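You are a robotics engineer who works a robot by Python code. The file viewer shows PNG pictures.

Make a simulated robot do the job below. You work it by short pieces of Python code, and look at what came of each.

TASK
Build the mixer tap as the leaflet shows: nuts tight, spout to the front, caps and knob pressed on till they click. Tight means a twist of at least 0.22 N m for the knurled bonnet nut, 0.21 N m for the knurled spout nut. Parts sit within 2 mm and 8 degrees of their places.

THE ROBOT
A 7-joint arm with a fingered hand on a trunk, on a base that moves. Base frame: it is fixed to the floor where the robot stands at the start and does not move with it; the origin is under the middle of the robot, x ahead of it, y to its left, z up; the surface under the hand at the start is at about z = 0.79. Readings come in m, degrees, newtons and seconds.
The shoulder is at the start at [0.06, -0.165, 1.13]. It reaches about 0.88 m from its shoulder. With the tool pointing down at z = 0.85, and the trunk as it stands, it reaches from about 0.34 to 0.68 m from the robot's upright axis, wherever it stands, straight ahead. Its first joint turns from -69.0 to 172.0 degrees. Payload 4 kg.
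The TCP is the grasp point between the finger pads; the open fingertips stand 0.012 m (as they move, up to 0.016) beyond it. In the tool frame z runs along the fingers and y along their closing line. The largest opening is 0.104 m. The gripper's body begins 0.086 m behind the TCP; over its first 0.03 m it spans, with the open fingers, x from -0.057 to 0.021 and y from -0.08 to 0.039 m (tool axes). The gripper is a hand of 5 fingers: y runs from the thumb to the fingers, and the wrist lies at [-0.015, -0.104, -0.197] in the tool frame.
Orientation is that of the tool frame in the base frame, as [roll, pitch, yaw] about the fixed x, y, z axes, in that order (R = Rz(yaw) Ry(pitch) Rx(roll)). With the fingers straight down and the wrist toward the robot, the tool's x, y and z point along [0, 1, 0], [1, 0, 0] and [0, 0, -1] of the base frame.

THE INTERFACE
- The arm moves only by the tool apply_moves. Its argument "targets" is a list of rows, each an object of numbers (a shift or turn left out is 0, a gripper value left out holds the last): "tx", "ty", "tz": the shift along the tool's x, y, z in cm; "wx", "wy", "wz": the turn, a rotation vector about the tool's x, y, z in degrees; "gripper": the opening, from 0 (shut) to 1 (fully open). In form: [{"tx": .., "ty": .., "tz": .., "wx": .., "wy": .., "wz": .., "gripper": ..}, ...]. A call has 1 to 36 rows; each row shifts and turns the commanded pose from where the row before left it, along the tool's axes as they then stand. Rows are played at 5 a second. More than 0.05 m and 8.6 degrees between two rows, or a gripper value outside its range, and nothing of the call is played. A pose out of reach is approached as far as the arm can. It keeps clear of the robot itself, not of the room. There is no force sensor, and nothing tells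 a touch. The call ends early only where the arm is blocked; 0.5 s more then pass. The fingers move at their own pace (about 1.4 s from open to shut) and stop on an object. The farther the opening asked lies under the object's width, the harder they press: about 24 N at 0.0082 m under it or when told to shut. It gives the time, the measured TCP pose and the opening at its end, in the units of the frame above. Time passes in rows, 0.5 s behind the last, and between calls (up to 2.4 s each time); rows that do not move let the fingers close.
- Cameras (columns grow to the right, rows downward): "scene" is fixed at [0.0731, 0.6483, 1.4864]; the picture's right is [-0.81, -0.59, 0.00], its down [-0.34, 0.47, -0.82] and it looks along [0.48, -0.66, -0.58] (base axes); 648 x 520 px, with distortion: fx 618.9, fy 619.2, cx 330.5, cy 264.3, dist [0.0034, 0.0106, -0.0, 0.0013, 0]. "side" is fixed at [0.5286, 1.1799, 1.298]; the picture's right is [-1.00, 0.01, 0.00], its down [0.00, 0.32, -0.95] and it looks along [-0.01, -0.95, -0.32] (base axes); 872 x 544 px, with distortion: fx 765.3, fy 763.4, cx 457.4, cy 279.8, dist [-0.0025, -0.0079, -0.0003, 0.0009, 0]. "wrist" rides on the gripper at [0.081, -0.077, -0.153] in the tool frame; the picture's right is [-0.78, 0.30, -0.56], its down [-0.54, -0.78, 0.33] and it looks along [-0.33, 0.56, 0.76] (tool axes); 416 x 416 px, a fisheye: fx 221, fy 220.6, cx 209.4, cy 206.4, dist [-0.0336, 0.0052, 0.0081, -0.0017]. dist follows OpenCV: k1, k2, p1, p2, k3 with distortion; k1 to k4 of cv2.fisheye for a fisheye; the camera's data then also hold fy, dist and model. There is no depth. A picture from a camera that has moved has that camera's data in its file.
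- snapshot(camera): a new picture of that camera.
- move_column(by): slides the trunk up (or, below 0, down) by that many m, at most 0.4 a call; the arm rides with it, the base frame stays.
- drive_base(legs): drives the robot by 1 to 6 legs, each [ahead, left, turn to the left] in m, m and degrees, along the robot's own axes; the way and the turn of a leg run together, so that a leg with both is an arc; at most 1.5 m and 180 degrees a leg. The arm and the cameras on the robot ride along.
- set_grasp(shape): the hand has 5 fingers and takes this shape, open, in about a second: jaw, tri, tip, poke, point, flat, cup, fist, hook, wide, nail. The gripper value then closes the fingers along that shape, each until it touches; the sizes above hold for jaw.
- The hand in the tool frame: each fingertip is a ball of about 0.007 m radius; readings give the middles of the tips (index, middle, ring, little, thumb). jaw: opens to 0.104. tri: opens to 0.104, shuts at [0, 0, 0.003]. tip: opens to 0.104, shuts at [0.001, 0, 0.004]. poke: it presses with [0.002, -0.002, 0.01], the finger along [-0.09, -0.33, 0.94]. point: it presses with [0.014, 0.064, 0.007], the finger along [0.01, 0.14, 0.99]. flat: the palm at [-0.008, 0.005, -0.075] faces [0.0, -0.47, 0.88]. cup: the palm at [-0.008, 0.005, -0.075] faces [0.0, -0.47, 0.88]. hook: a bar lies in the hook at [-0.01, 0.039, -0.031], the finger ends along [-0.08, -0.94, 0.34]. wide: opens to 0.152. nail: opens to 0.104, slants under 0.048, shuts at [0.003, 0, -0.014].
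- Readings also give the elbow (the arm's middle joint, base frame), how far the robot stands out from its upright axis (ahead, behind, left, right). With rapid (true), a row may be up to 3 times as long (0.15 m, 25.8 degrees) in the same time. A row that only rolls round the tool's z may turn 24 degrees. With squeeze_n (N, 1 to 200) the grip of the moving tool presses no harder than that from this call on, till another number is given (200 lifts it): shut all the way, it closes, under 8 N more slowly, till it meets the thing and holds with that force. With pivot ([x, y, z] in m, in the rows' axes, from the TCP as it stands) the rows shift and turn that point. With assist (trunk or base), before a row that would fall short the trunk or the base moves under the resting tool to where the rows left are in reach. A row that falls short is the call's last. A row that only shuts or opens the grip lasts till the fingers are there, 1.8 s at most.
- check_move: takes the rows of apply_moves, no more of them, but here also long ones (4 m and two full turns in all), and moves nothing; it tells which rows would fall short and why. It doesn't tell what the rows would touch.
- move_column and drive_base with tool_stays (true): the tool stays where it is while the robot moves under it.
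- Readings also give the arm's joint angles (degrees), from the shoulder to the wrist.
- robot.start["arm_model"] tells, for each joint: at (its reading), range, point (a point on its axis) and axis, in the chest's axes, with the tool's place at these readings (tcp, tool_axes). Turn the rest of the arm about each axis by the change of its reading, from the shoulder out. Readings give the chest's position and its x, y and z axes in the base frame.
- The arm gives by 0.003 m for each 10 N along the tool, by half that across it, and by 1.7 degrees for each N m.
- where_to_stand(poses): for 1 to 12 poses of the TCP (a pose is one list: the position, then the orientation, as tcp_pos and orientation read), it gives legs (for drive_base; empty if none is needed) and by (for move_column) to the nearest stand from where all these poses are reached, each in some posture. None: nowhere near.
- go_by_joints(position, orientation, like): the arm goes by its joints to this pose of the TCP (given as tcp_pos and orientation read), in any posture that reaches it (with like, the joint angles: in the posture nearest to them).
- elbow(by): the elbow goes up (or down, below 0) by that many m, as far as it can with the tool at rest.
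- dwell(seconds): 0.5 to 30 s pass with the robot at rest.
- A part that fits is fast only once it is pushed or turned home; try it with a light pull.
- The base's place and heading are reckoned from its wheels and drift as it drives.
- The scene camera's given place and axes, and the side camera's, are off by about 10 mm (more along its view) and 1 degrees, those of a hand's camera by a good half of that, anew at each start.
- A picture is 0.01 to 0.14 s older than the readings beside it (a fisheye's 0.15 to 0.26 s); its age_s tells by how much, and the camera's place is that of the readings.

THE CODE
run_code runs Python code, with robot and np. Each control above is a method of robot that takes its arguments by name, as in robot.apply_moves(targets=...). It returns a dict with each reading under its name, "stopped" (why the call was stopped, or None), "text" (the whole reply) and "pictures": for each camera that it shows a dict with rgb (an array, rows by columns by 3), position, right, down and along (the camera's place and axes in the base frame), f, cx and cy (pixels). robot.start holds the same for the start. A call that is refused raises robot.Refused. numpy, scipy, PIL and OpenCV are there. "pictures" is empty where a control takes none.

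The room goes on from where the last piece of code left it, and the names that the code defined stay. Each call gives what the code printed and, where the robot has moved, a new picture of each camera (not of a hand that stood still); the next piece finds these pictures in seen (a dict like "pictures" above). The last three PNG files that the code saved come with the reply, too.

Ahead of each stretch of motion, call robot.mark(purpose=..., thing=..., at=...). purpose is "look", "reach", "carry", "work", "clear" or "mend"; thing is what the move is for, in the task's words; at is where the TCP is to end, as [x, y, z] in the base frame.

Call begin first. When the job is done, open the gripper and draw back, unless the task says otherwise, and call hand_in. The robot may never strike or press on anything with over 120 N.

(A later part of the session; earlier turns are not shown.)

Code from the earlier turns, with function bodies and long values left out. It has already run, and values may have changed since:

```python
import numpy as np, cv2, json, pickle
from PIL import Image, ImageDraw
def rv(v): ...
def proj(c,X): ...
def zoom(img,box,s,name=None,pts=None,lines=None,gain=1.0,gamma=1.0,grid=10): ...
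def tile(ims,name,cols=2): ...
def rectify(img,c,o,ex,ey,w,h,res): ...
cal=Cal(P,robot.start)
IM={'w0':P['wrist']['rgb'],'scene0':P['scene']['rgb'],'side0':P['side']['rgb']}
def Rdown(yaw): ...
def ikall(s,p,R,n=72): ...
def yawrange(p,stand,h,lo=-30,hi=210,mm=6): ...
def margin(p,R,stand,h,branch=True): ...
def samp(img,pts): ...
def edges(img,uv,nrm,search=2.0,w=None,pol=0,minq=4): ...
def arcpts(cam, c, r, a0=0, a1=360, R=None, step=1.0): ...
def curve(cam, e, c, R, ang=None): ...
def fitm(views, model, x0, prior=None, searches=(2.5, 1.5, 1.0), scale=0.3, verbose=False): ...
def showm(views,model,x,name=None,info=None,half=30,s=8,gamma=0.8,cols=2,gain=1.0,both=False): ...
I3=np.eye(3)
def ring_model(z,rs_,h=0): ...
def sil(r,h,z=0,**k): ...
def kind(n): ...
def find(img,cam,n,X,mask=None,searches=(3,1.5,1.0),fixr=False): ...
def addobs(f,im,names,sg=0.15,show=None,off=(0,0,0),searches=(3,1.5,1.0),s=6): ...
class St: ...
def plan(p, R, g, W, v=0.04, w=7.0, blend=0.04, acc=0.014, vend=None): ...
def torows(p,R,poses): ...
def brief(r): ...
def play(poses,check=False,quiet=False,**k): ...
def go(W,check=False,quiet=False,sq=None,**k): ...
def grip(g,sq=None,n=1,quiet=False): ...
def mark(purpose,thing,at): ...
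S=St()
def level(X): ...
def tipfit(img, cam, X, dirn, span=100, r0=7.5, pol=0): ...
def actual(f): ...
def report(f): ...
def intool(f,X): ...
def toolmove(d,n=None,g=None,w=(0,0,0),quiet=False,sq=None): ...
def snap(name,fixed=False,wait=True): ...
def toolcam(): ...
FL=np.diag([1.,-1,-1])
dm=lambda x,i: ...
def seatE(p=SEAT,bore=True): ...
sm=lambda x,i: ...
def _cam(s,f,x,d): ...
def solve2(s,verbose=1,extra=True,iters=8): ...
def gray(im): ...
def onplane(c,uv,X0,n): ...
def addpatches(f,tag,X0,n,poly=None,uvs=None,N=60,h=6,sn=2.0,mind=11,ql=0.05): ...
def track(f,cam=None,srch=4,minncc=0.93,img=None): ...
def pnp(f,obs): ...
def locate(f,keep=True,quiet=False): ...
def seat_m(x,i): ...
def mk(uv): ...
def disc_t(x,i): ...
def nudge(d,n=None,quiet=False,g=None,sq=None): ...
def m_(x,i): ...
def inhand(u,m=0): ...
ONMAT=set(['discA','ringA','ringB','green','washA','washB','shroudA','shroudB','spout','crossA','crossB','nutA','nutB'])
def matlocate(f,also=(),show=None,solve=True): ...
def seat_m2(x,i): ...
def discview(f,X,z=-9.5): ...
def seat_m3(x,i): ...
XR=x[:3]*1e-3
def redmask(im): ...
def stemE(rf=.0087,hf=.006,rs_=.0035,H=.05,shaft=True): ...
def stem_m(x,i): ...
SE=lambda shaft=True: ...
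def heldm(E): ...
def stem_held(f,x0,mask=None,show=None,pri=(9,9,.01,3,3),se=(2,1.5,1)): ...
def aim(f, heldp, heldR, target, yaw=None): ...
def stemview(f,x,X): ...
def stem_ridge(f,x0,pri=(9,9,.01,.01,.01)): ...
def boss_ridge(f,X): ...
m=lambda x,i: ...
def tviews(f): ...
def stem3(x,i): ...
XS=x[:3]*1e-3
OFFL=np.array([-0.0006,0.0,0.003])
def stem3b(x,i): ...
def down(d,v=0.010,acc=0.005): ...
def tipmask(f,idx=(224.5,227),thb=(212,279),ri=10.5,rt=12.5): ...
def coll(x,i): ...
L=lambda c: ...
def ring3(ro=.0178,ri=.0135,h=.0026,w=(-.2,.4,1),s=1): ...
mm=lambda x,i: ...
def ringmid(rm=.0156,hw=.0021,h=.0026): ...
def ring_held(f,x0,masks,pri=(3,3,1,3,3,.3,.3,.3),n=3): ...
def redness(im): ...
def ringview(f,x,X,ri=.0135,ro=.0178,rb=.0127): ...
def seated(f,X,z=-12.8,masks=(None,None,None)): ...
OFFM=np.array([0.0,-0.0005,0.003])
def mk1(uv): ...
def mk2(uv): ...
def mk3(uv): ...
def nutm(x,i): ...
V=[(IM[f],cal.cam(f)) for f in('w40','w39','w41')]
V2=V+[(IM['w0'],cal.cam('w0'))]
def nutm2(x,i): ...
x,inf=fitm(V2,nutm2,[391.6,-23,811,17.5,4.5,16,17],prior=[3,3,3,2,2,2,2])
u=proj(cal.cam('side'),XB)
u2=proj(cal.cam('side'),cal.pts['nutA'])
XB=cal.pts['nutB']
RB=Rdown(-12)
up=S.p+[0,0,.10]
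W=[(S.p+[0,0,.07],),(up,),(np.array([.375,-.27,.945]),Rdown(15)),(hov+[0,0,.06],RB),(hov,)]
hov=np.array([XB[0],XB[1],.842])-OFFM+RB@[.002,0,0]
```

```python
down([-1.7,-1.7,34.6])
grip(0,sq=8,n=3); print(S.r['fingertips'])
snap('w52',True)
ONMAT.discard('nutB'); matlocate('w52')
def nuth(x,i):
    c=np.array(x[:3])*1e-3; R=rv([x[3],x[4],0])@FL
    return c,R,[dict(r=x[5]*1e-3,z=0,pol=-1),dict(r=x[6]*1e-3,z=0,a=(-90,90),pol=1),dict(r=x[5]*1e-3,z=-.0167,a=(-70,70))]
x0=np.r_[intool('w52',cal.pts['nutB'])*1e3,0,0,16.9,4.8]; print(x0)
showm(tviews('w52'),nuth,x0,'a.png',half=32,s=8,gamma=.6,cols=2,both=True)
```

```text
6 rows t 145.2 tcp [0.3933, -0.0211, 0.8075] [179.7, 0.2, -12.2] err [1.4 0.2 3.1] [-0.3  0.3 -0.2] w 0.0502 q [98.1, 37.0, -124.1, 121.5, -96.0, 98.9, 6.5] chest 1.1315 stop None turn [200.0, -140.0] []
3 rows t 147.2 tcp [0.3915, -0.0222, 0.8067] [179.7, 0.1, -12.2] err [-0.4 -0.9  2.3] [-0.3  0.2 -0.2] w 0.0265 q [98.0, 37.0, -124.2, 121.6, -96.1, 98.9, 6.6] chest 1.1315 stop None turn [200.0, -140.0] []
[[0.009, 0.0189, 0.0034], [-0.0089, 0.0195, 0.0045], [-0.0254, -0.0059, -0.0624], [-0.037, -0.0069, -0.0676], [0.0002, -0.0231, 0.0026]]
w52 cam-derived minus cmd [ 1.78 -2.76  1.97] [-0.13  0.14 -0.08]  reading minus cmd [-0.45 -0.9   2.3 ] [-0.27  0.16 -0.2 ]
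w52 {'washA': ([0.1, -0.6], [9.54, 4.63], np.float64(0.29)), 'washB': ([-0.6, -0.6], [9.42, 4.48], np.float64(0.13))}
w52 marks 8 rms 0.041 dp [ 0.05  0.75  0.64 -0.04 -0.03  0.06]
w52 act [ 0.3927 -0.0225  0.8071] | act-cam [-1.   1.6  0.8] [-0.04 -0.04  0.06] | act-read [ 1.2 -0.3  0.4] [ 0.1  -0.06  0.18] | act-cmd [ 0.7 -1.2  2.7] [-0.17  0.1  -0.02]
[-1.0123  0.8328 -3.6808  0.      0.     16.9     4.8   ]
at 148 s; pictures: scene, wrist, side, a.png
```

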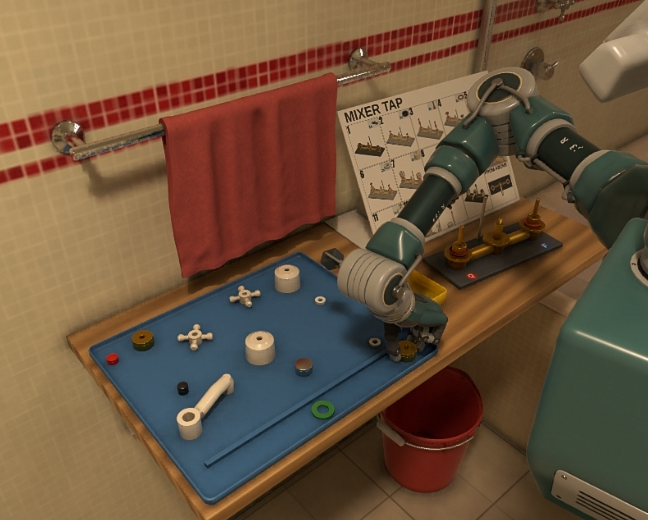

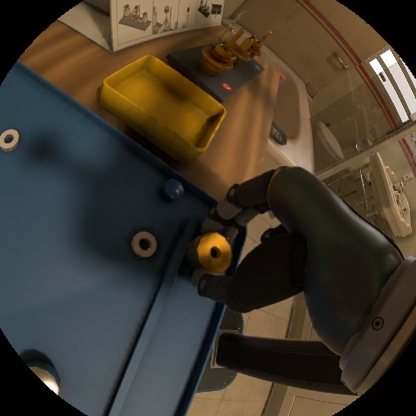

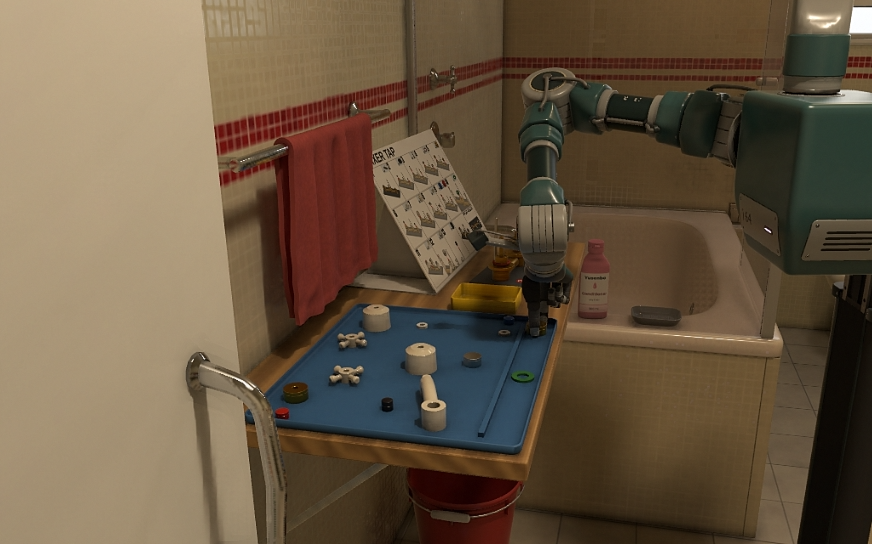

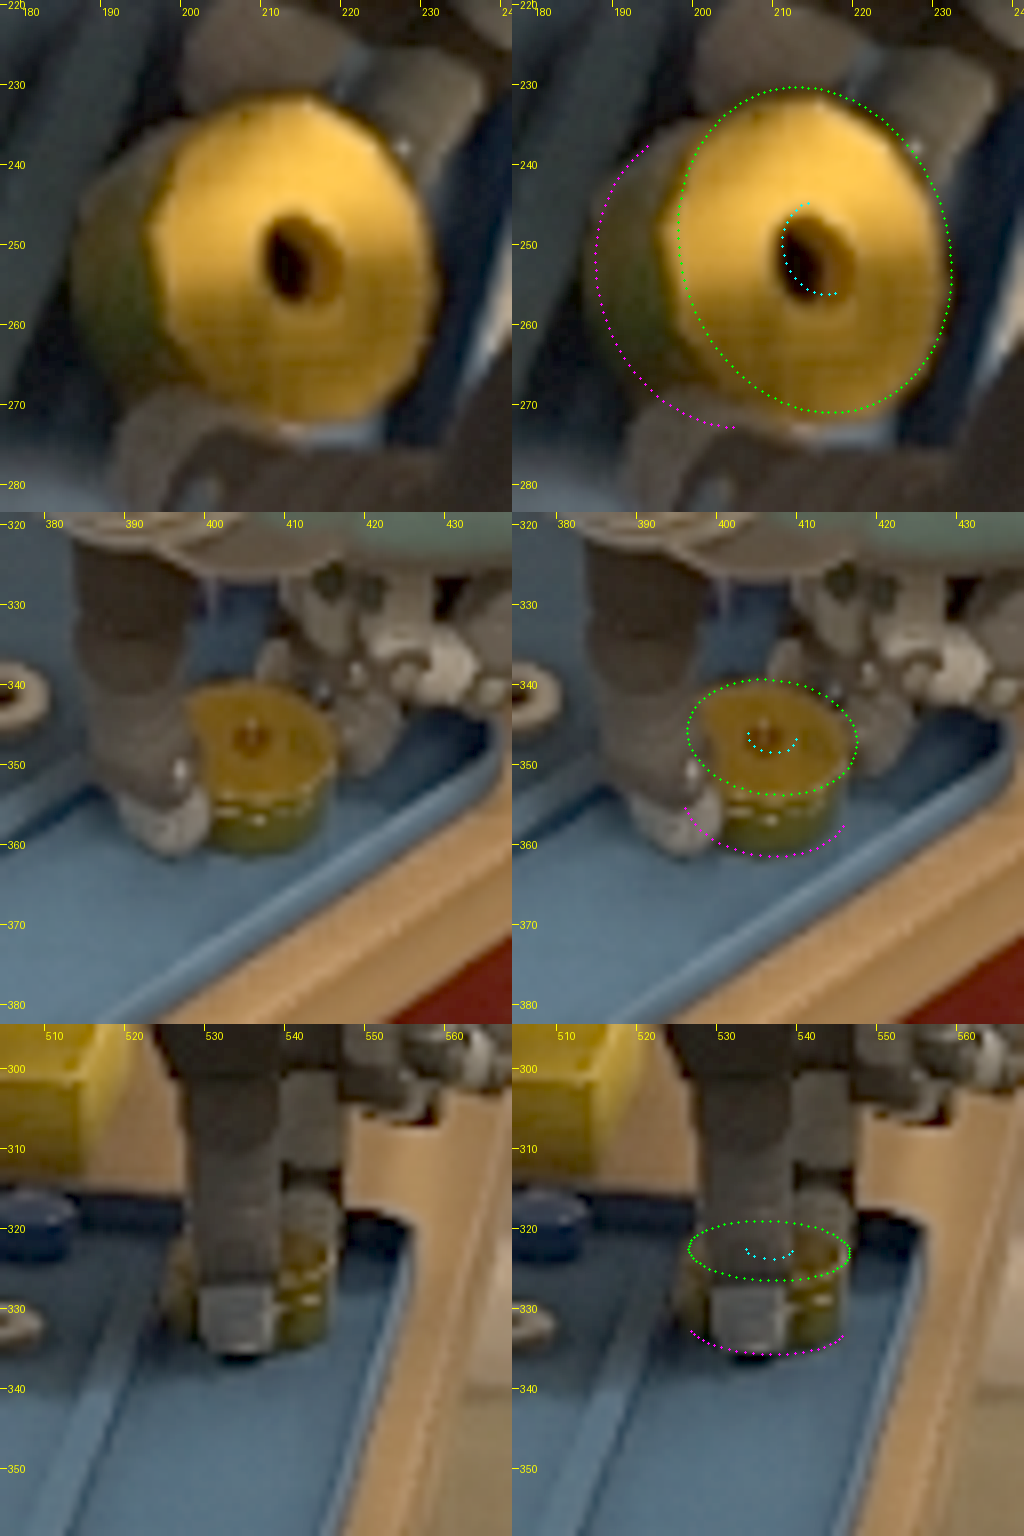

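```python
def nutmask(uv): return ~((uv[:,1]>268)&(uv[:,0]<212))
x52,inf=fitm([tviews('w52')[0]+(nutmask,)],nuth,[0,0,-3.7,0,0,17,4.8],prior=[3,3,.3,.3,.3,.5,.5]); print(x52.round(2),inf['sd'].round(2),inf['rms'])
showm(tviews('w52')[:1],nuth,x52,'a.png',half=32,s=10,gamma=.6,cols=2,both=True)
RL=Rdown(75); hovL=np.array([XS[0],XS[1],.909])-OFFL
W=[(S.p+[0,0,.05],),(S.p+[0.005,-.03,.105],Rdown(0)),(hovL+[0,0.02,.012],RL),(hovL,)]
P=plan(S.p,S.R,0,W); print(len(P))
rows=torows(S.p,S.R,P)
c=robot.check_move(targets=rows+[dict(tz=5.5),dict(wz=30),dict(wz=30),dict(wz=30),dict(wz=30),dict(wz=20),dict(wz=20),dict(wz=20)]); print(c['text'])
```

```text
[-0.61 -1.17 -3.72  0.03  1.82 16.94  5.16] [0.24 0.21 0.4  0.34 0.51 0.09 0.2 ] 0.3181721953761252
19
every row is in reach
fingertips at the last pose, as now bent (base frame): [[0.414, -0.294, 0.85], [0.419, -0.277, 0.85], [0.447, -0.268, 0.919], [0.45, -0.256, 0.924], [0.457, -0.296, 0.851]]
at 148 s; pictures: scene, wrist, side, a.png
```

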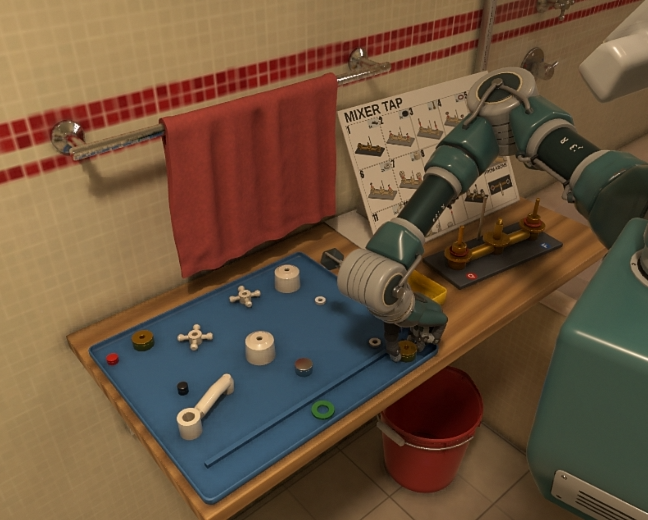

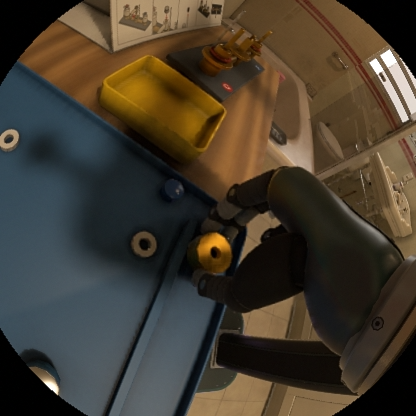

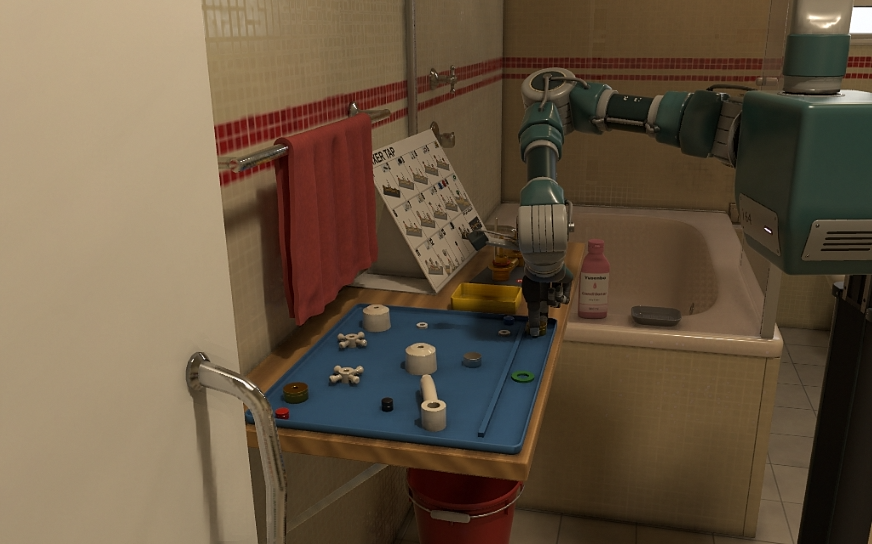

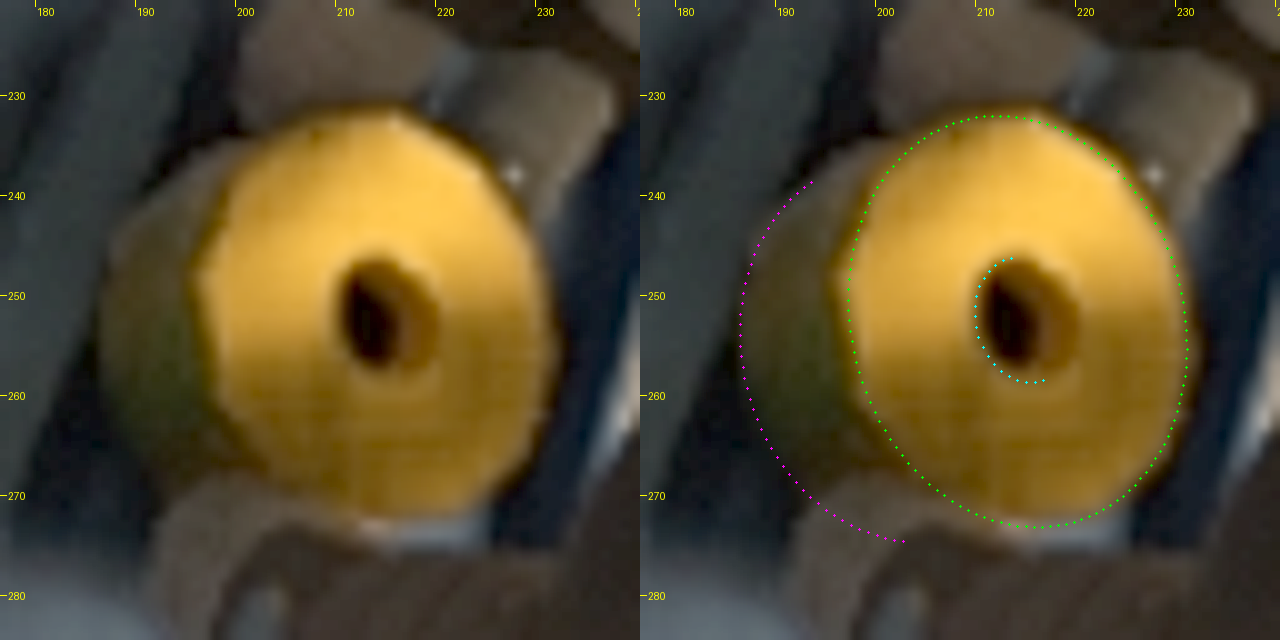

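```python
def stemm(X):
    def m(x,i):
        top=X+np.array([x[0],x[1],x[2]])*1e-3; foot=X+np.array([x[3],x[4],0])*1e-3; d=top-foot; L=np.linalg.norm(d); d/=L
        c=np.cross([0,0,1],d); R=rv(np.degrees(c)); r=x[5]*1e-3
        return top,R,[dict(r=r,z=0,a=(100,260)),dict(r=r,z=(-L+.008,-.002),side=1),dict(r=r,z=(-L+.008,-.002),side=-1)]
    return m
def views(fs): return [((IM[f],cal.cam('scene')) if f.startswith('scene') else (IM[f],cal.cam('side')) if f.startswith('side') else (IM[f],cal.cam(f))) for f in fs]
print([(f,proj(cal.cam(f),XS+[0,0,.039]).round(),round(np.linalg.norm(cal.cam(f)['pos']-XS),2)) for f in ['w37','w38','w42','w43','w44','w45','w50','w51','w52'] if f in cal.frames])
V=views(['w50','w51','w52','scenew51','sidew50','w42'])
tile(showm(V,stemm(XS),[0,0,39.5,0,0,3.8],half=20,s=9,gamma=.6,both=True),'a.png',4)
V=views(['w50','w49','w48','scenew51','sidew49','w51'])
tile(showm(V,stemm(XR),[0,0,39.5,0,0,3.8],half=20,s=9,gamma=.6,both=True),'b.png',4)
```

```text
[('w37', array([250., 237.]), np.float64(0.17)), ('w38', array([256., 235.]), np.float64(0.17)), ('w42', array([-74., 216.]), np.float64(0.18)), ('w43', array([-85., 208.]), np.float64(0.18)), ('w44', array([-69., 218.]), np.float64(0.19)), ('w45', array([-74., 214.]), np.float64(0.18)), ('w50', array([ -8., 246.]), np.float64(0.26)), ('w51', array([228.,  47.]), np.float64(0.35)), ('w52', array([242.,  31.]), np.float64(0.34))]
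at 148 s; pictures: a.png, b.png
```

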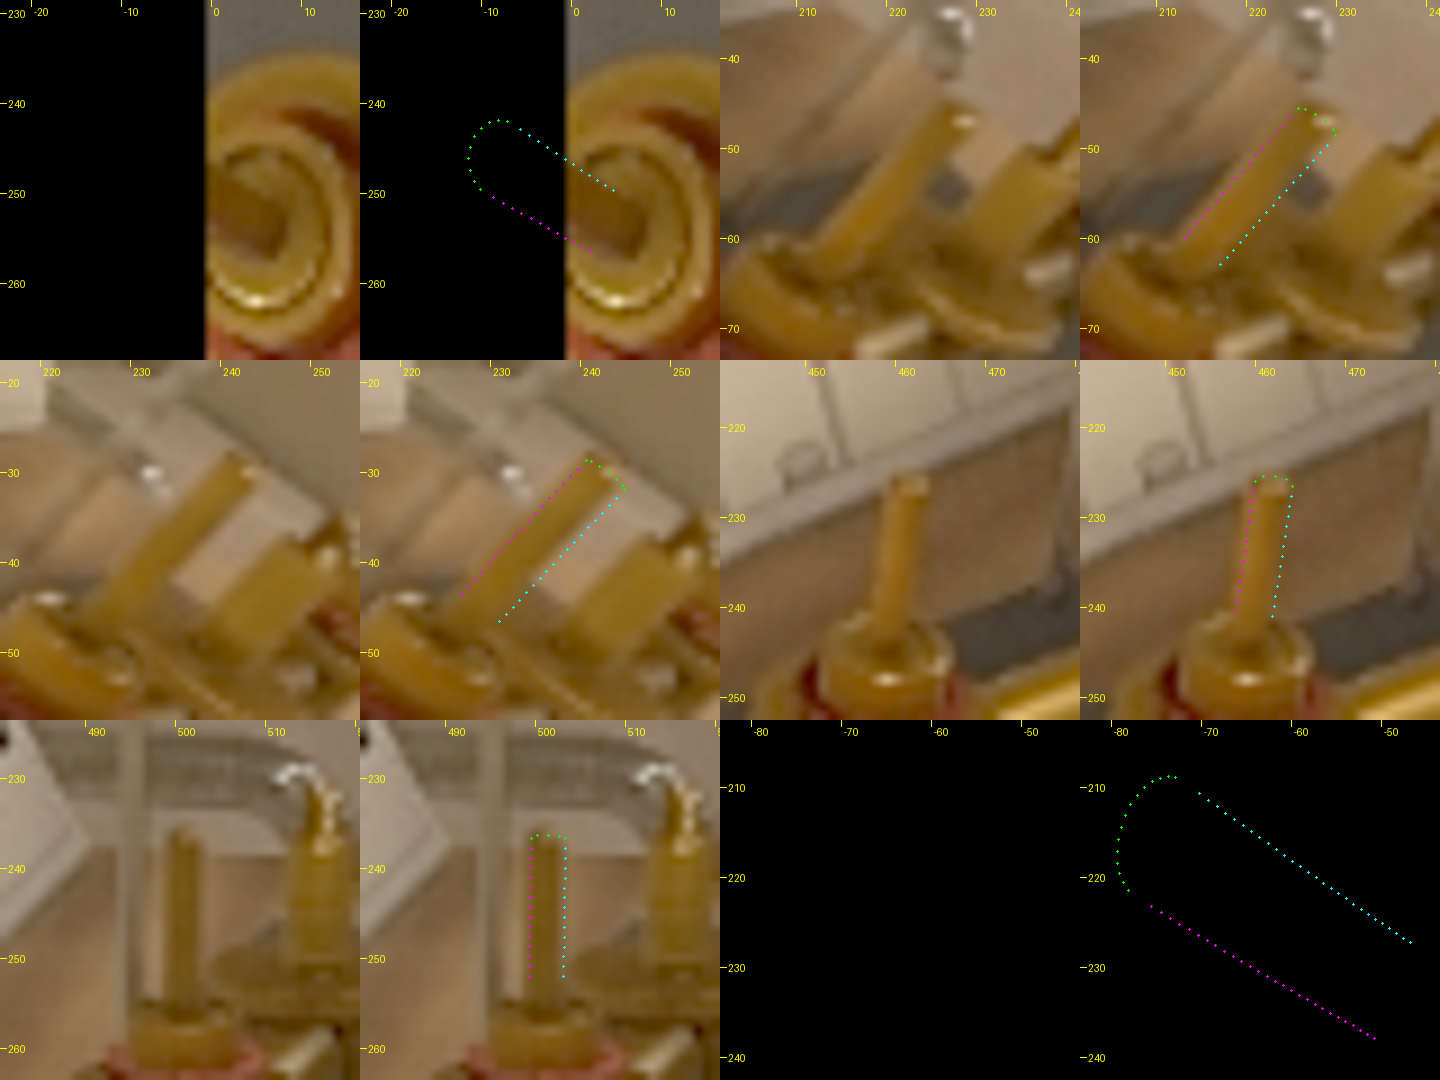

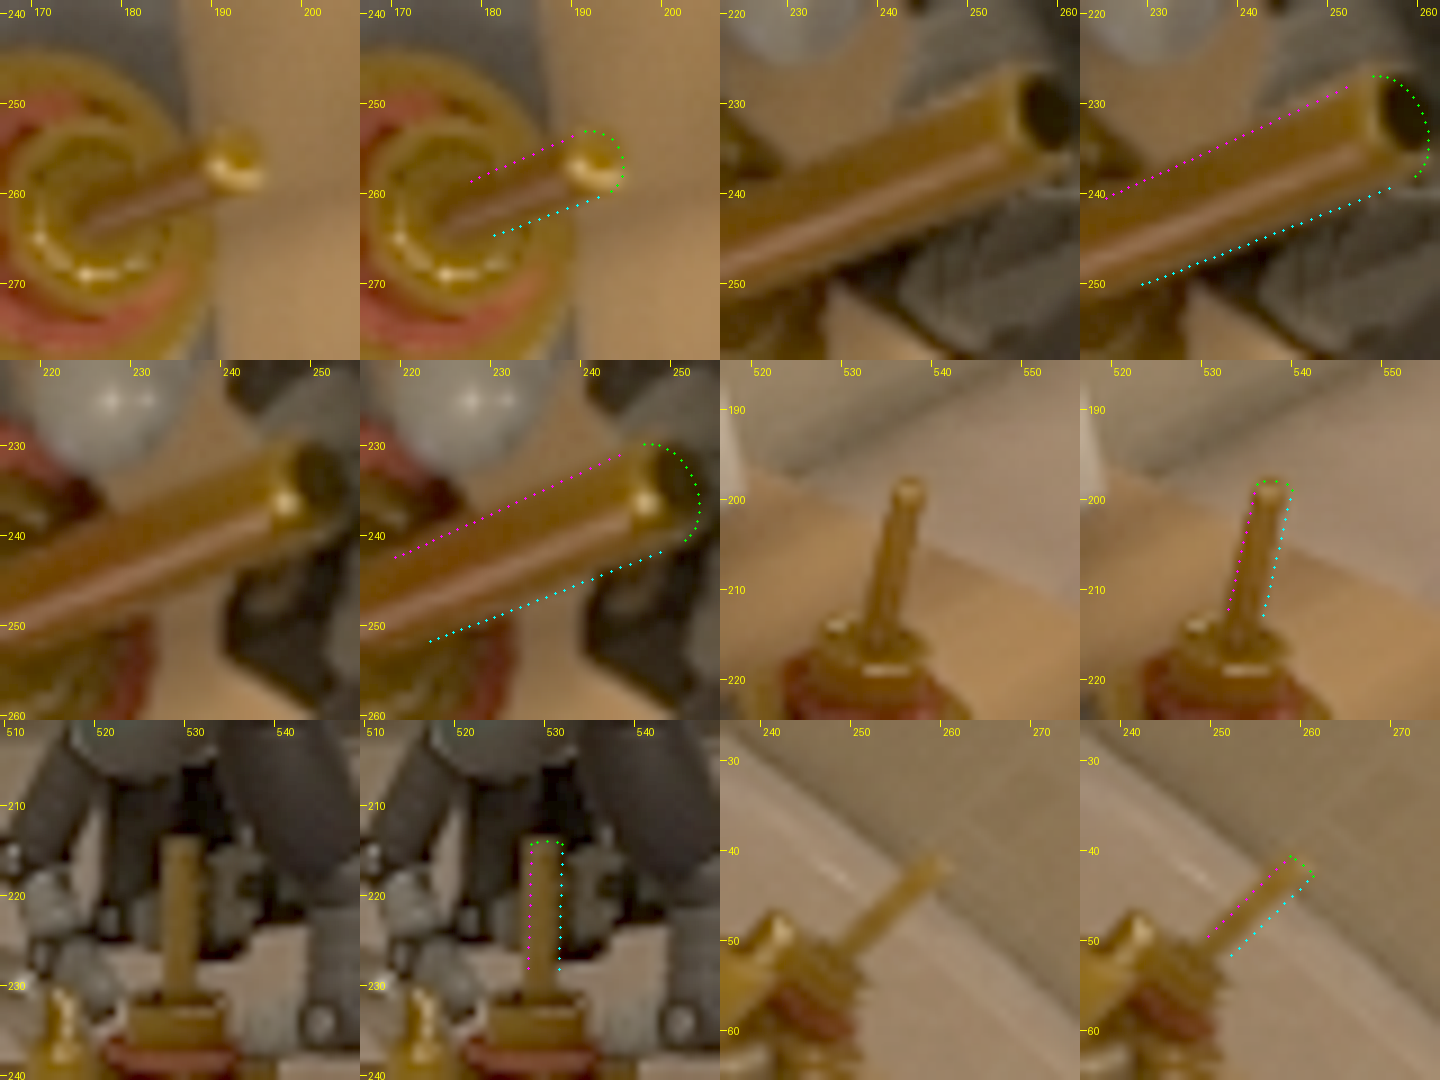

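```python
V=views(['w37','w38','w51','w52','scenew51'])
xl,inf=fitm(V,stemm(XS),[0,0,39.5,0,0,3.8],prior=[2,2,1,.7,.7,.2],searches=(1.5,1.2,1)); print('L',xl.round(2),inf['sd'].round(2),inf['rms'],inf['per'])
ims=showm(V,stemm(XS),xl,half=24,s=8,gamma=.6)
V=views(['w50','w49','w48','scenew51'])
xr,inf=fitm(V,stemm(XR),[0,0,39.5,0,0,3.8],prior=[2,2,1,.7,.7,.2],searches=(1.5,1.2,1)); print('R',xr.round(2),inf['sd'].round(2),inf['rms'],inf['per'])
ims+=showm(V,stemm(XR),xr,half=24,s=8,gamma=.6)
tile(ims,'a.png',4)
ims=[]
for f,X in [('w50',XR),('w49',XR),('w50',XS),('w38',XS)]:
    c=cal.cam(f); im=rectify(IM[f],c,X+[.02,.02,0],[0,-1,0],[-1,0,0],.04,.04,.0001)
    im=Image.fromarray((255*(im/255.)**.6).astype(np.uint8)); d=ImageDraw.Draw(im)
    for r in(9.3,12.6):
        for a in np.radians(np.arange(0,360,10)): u,v=200+r*10*np.cos(a),200+r*10*np.sin(a); d.ellipse([u-1,v-1,u+1,v+1],fill=(0,255,255))
    ims.append(im)
tile(ims,'b.png',4)
for f in ['w50','w49']:
    for n in 'CF':
        try: X,x,inf,m=find(IM[f],cal.cam(f),n,cal.pts[n]); print(f,n,(X-cal.pts[n])*1e3,x[2:],inf['rms'])
        except Exception as e: print(e)
```

```text
L [ 0.58  1.13 41.19  0.71  0.05  4.12] [0.08 0.5  0.37 0.1  0.74 0.04] 0.3631056140082422 [(0, 0, 15, 0.01), (0, 1, 29, 0.09), (0, 2, 29, -0.06), (1, 0, 17, -0.35), (1, 1, 31, 0.05), (1, 2, 31, 0.03), (2, 0, 7, 0.14), (2, 1, 18, -0.29), (2, 2, 18, 0.33), (3, 0, 6, -0.02), (3, 1, 19, -0.53), (3, 2, 19, -0.05), (4, 0, 6, -0.23), (4, 1, 10, -0.78), (4, 2, 14, 0.1)]
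R [ 0.24  0.3  41.23  0.67  3.3   3.93] [0.09 0.58 0.52 0.15 1.27 0.04] 0.3043171301484148 [(0, 0, 8, -0.05), (0, 1, 11, -0.03), (0, 2, 14, -0.37), (1, 0, 17, -0.24), (1, 1, 33, 0.06), (1, 2, 34, 0.24), (2, 0, 16, 0.14), (2, 1, 31, -0.06), (2, 2, 30, -0.01), (3, 0, 5, -0.22), (3, 1, 14, -0.1), (3, 2, 14, 0.03)]
w50 C [0.0868 0.1366 0.    ] [10.0788] 0.11048512137856718
w50 F [0.235  0.0708 0.    ] [10.5403] 0.268562634784584
need at least one array to concatenate
w49 F [-0.2548 -0.224   0.    ] [10.4886] 0.1904854893491455
at 148 s; pictures: a.png, b.png
```

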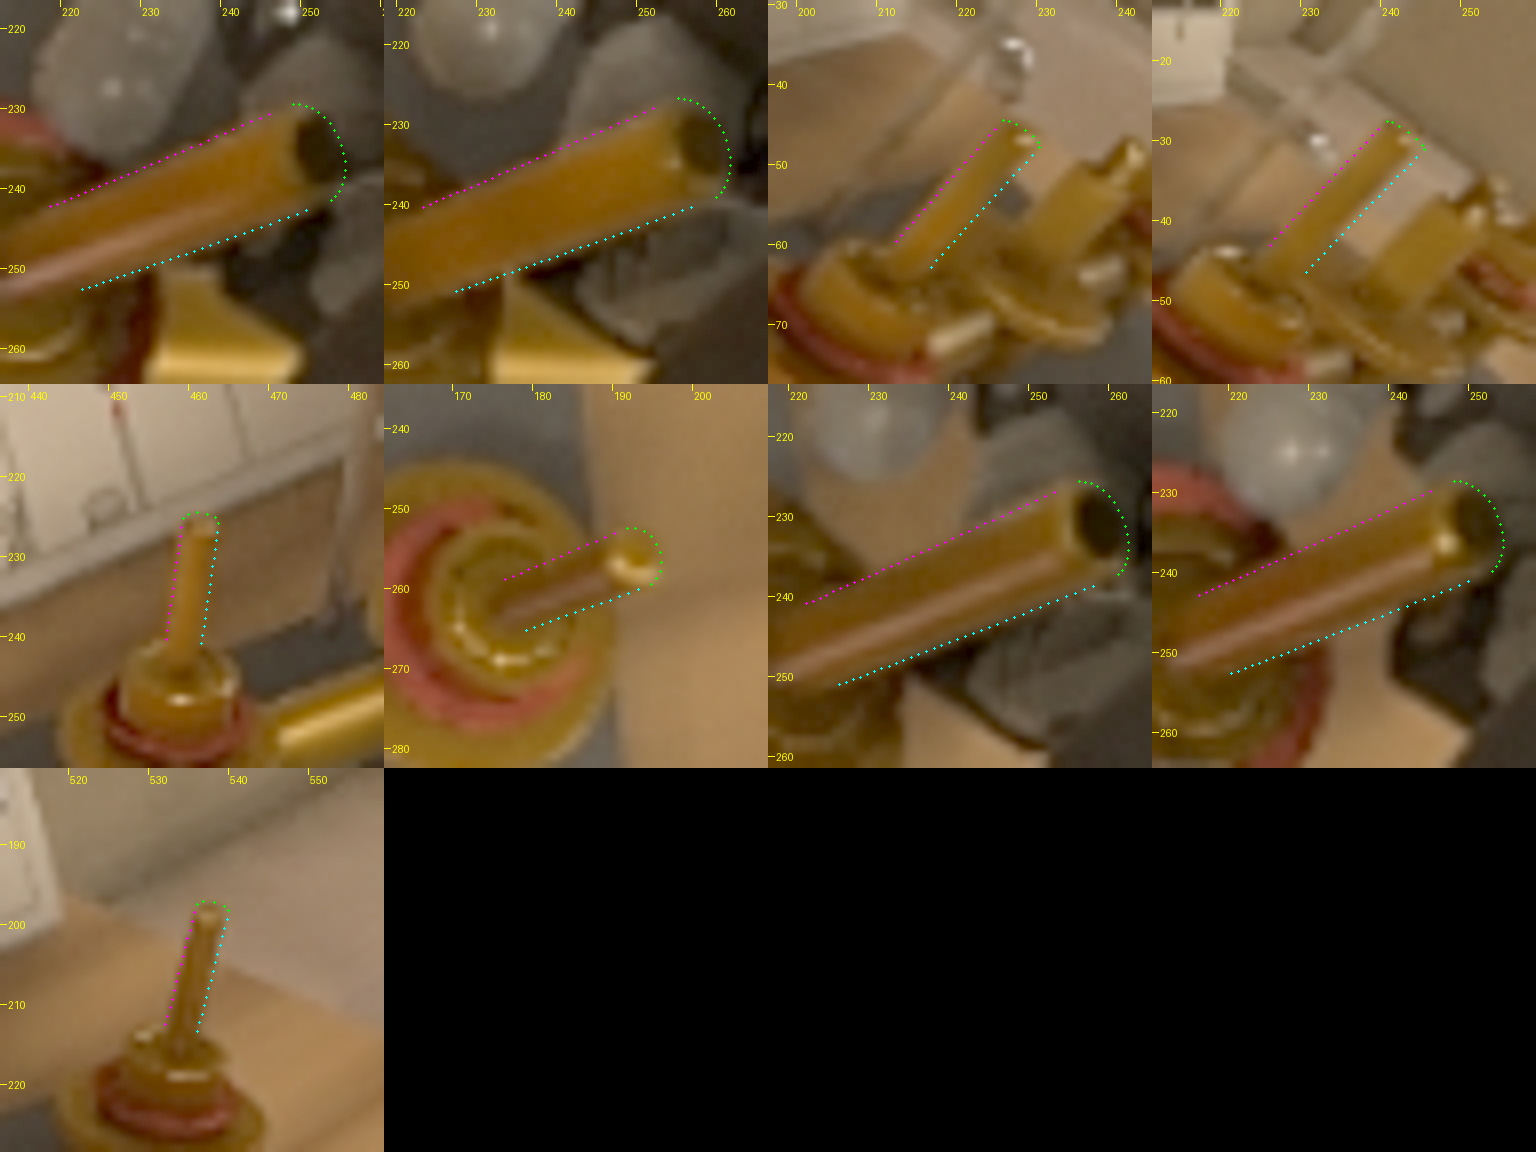

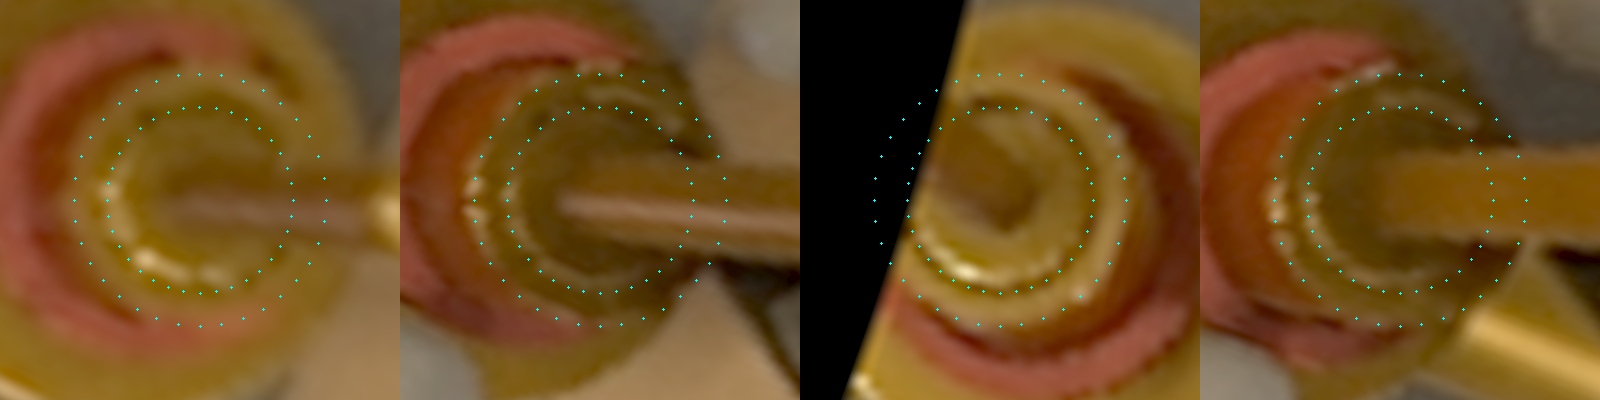

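```python
print({k:v.round(4).tolist() for k,v in cal.pts.items() if k not in cal.patch})
print(XS,XR)
for X,nm in((XS,'L'),(XR,'R')):
    fs=[f for f in cal.frames if f in IM and np.linalg.norm(cal.cam(f)['pos']-X)<.3 and 20<proj(cal.cam(f),X).min() and proj(cal.cam(f),X).max()<396]
    print(nm,fs); ims=[]
    for f in fs[:20]:
        c=cal.cam(f); im=rectify(IM[f],c,X+[.02,.02,0],[0,-1,0],[-1,0,0],.04,.04,.000133)
        im=Image.fromarray((255*(im/255.)**.6).astype(np.uint8)); d=ImageDraw.Draw(im); d.text((2,2),f)
        for r in(9.3,12.6):
            for a in np.radians(np.arange(0,360,15)): u,v=150+r*7.5*np.cos(a),150+r*7.5*np.sin(a); d.point([u,v],fill=(0,255,255)); d.point([u+1,v],fill=(0,255,255))
        ims.append(im)
    tile(ims,'a.png' if nm=='L' else 'b.png',5)
```

```text
{'C': [0.3965, -0.2742, 0.802], 'F': [0.3211, -0.4596, 0.802], 'bluecap': [0.4359, -0.0646, 0.8039], 'crossA': [0.6904, 0.1554, 0.8094], 'crossB': [0.6983, 0.0257, 0.8093], 'discA': [0.6427, 0.0743, 0.7983], 'discB': [0.5945, -0.0868, 0.7983], 'green': [0.4311, 0.1523, 0.7976], 'knob': [0.6235, 0.2458, 0.8072], 'lfBL': [0.5654, -0.2244, 0.7945], 'lfBR': [0.4405, -0.6264, 0.7947], 'nutA': [0.7536, 0.2113, 0.8108], 'nutB': [0.3915, -0.0231, 0.8108], 'plFL': [0.3987, -0.2274, 0.8054], 'plFR': [0.296, -0.4865, 0.8025], 'post': [0.3972, -0.3796, 0.8755], 'redcap': [0.7614, 0.2667, 0.8036], 'ringA': [0.5256, 0.0345, 0.7968], 'ringB': [0.5233, -0.0495, 0.7968], 'rod': [0.4398, -0.3989, 0.9015], 'seatL': [0.4352, -0.2899, 0.8493], 'seatR': [0.3597, -0.4753, 0.8493], 'shroudA': [0.5823, 0.1165, 0.8294], 'shroudB': [0.6655, -0.0548, 0.8294], 'snut': [0.5038, 0.104, 0.8086], 'spout': [0.5595, 0.2916, 0.8236], 'stemA': [0.6305, 0.0281, 0.8443], 'stemB': [0.664, -0.1247, 0.8436], 'washA': [0.4472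, -0.0145, 0.7987], 'washB': [0.5866, -0.051, 0.7986]}
[ 0.4351 -0.2899  0.8492] [ 0.3593 -0.4756  0.8493]
L ['w7', 'w8', 'w9', 'w10', 'w11', 'w29', 'w30', 'w31', 'w35', 'w36', 'w37', 'w38']
R ['w15', 'w16', 'w17', 'w18', 'w22', 'w23', 'w24', 'w25', 'w42', 'w43', 'w44', 'w45', 'w46', 'w47', 'w48', 'w49', 'w50']
at 148 s; pictures: a.png, b.png
```

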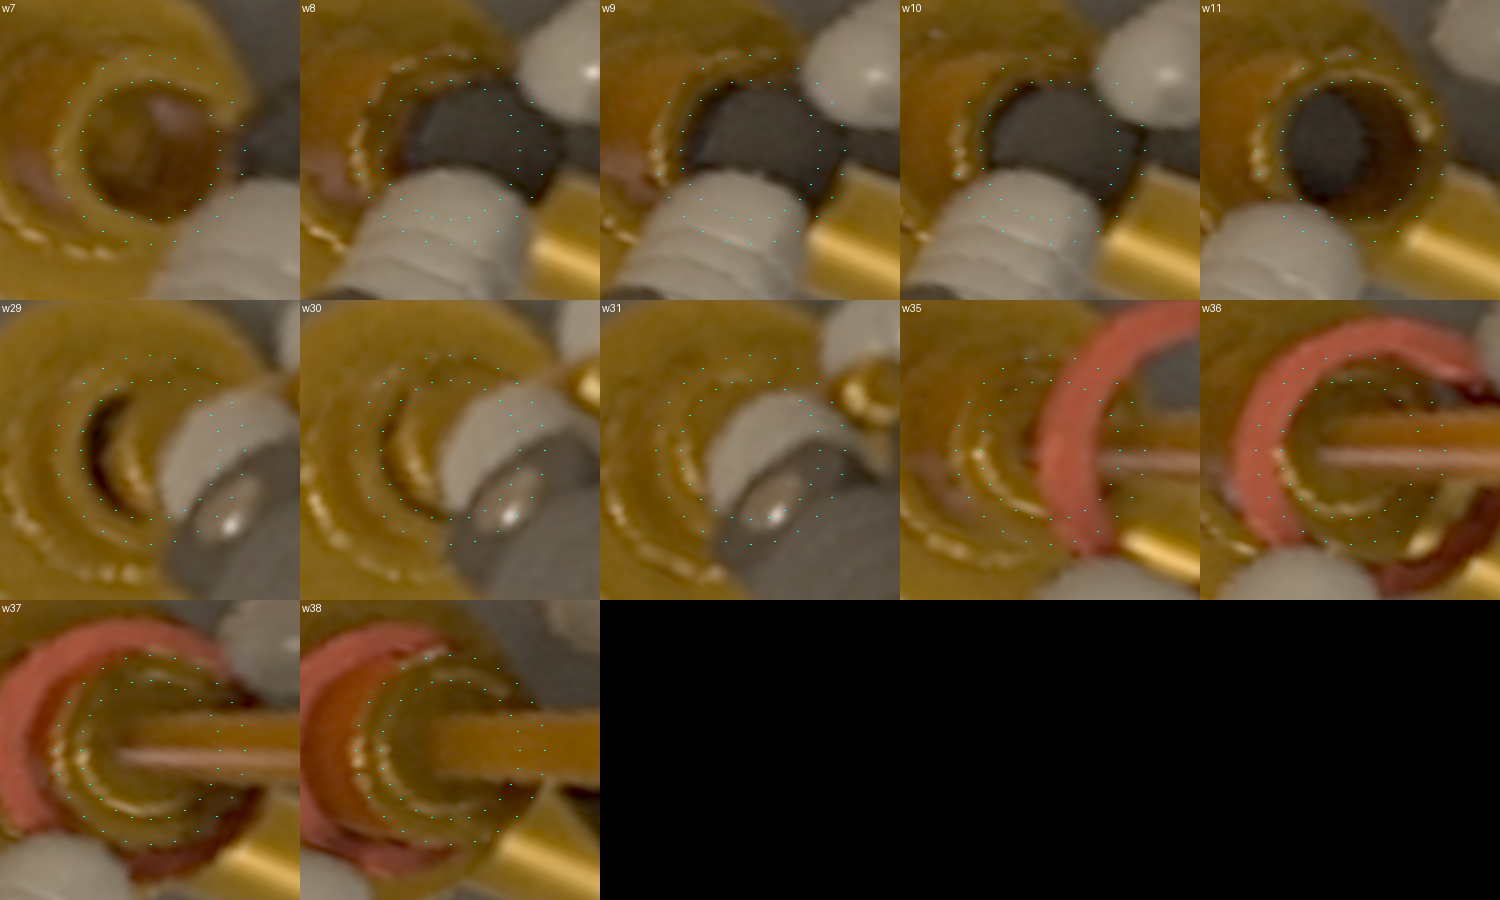

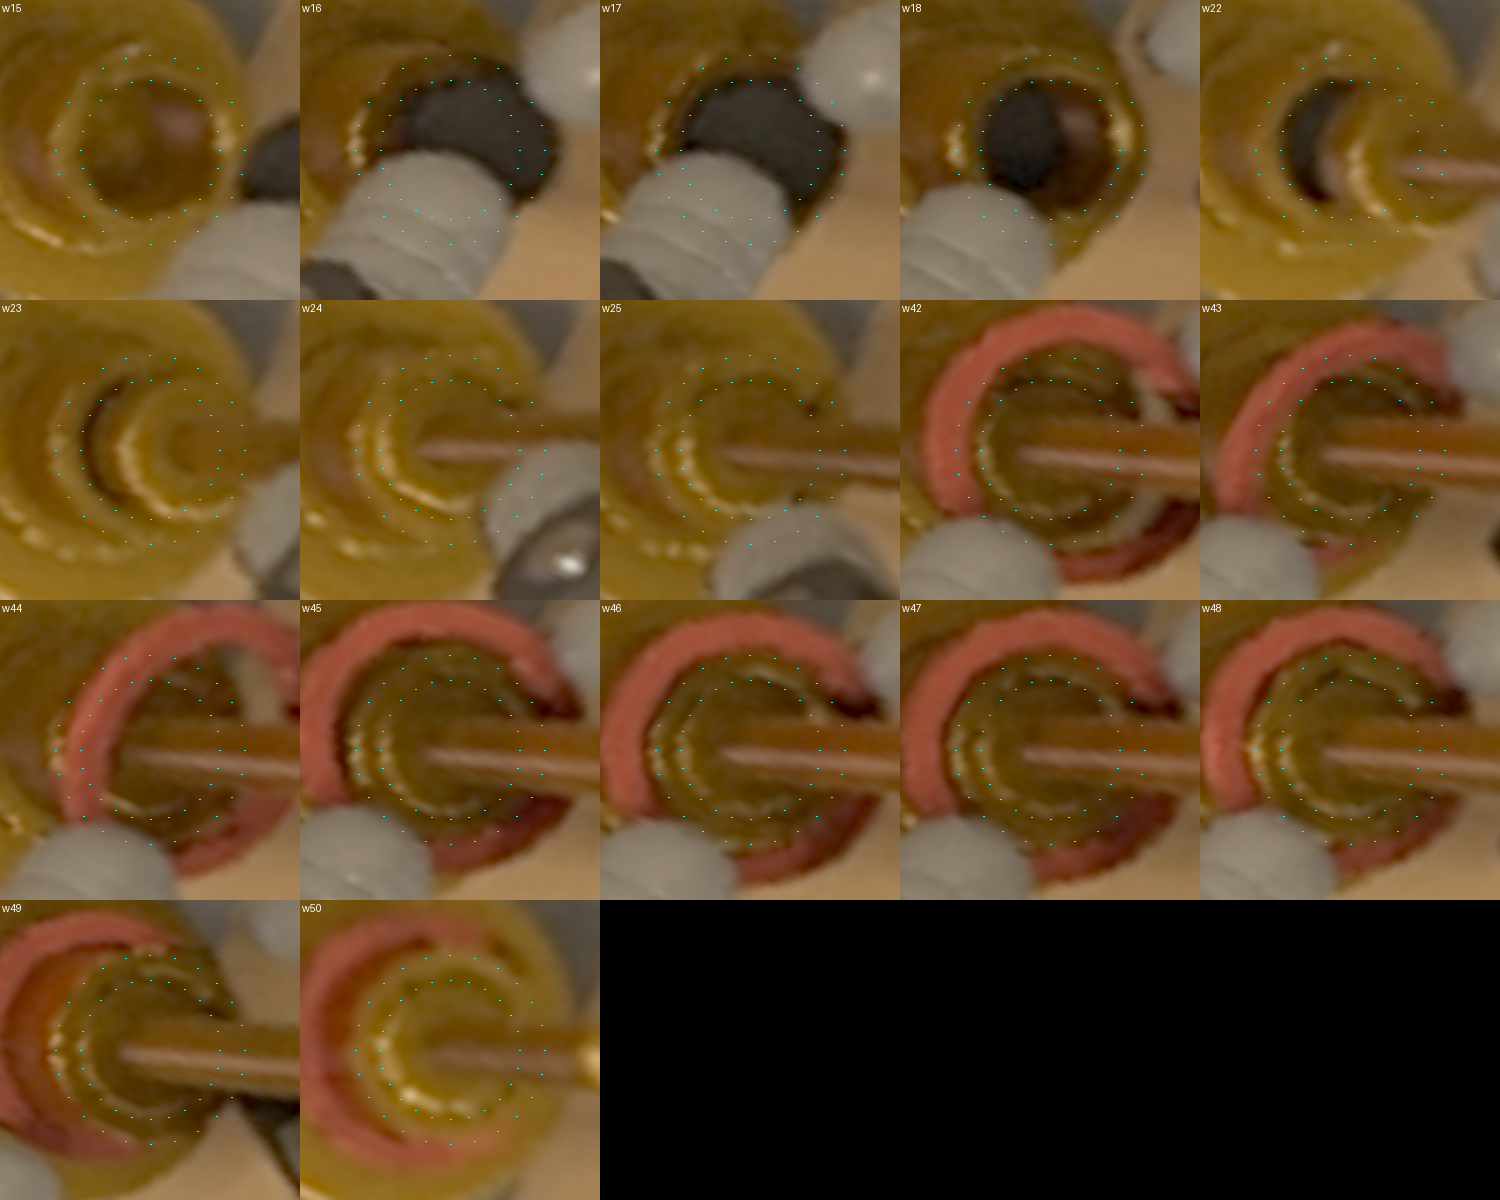

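```python
def vis(f,X,m=12):
    u=proj(cal.cam(f),X); return m<u.min() and u.max()<416-m and not inhand(u,4)
def handmask(uv): return np.array([not inhand(u,3) for u in uv])
XP=(cal.pts['seatL']+cal.pts['seatR'])/2
fs=[f for f in cal.frames if f in IM and np.linalg.norm(cal.cam(f)['pos']-XP)<.3 and vis(f,XP+[0,0,.02])]
print(fs)
ims=[]
for f in ['w7','w8','w15','w16','w22','w29','w35','w42','w49','w50']:
    if f in fs:
        u=proj(cal.cam(f),XP); ims.append(zoom(IM[f],(u[0]-40,u[1]-40,u[0]+40,u[1]+40),5,gamma=.6))
for k in('scenew51','sidew50'):
    c=cal.cam(k[:-3]); u=proj(c,XP); ims.append(zoom(IM[k],(u[0]-20,u[1]-25,u[0]+20,u[1]+15),10,gamma=.6))
tile(ims,'a.png',4)
# bores
def borem(x,i):
    return np.array(x[:3])*1e-3,I3,[dict(r=x[3]*1e-3,z=0,pol=1)]
for nm,ff in(('seatL',['w7','w11']),('seatR',['w15','w18','w22'])):
    for f in ff:
        x,inf=fitm([(IM[f],cal.cam(f),handmask)],borem,np.r_[cal.pts[nm]*1e3,9.3],prior=[2,2,.01,.2],searches=(1.5,1,1)); print(nm,f,(x[:3]-cal.pts[nm]*1e3).round(2),x[3].round(2),inf['sd'].round(2),inf['n'])
```

```text
['w15', 'w16', 'w17', 'w18', 'w22', 'w23', 'w24', 'w25', 'w42', 'w43', 'w44', 'w45', 'w46', 'w47', 'w48', 'w49', 'w50']
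seatL w7 [ 0.24  0.28 -0.  ] 9.3 [0.16 0.2  0.01 0.14] 40
Traceback (most recent call last):
  File "code86", line 19, in <module>
    x,inf=fitm([(IM[f],cal.cam(f),handmask)],borem,np.r_[cal.pts[nm]*1e3,9.3],prior=[2,2,.01,.2],searches=(1.5,1,1)); print(nm,f,(x[:3]-cal.pts[nm]*1e3).round(2),x[3].round(2),inf['sd'].round(2),inf['n'])
          ~~~~^^^^^^^^^^^^^^^^^^^^^^^^^^^^^^^^^^^^^^^^^^^^^^^^^^^^^^^^^^^^^^^^^^^^^^^^^^^^^^^^^^^^^^^^^^^^^^^^^^^^^^
ValueError: need at least one array to concatenate
at 148 s; pictures: a.png
```

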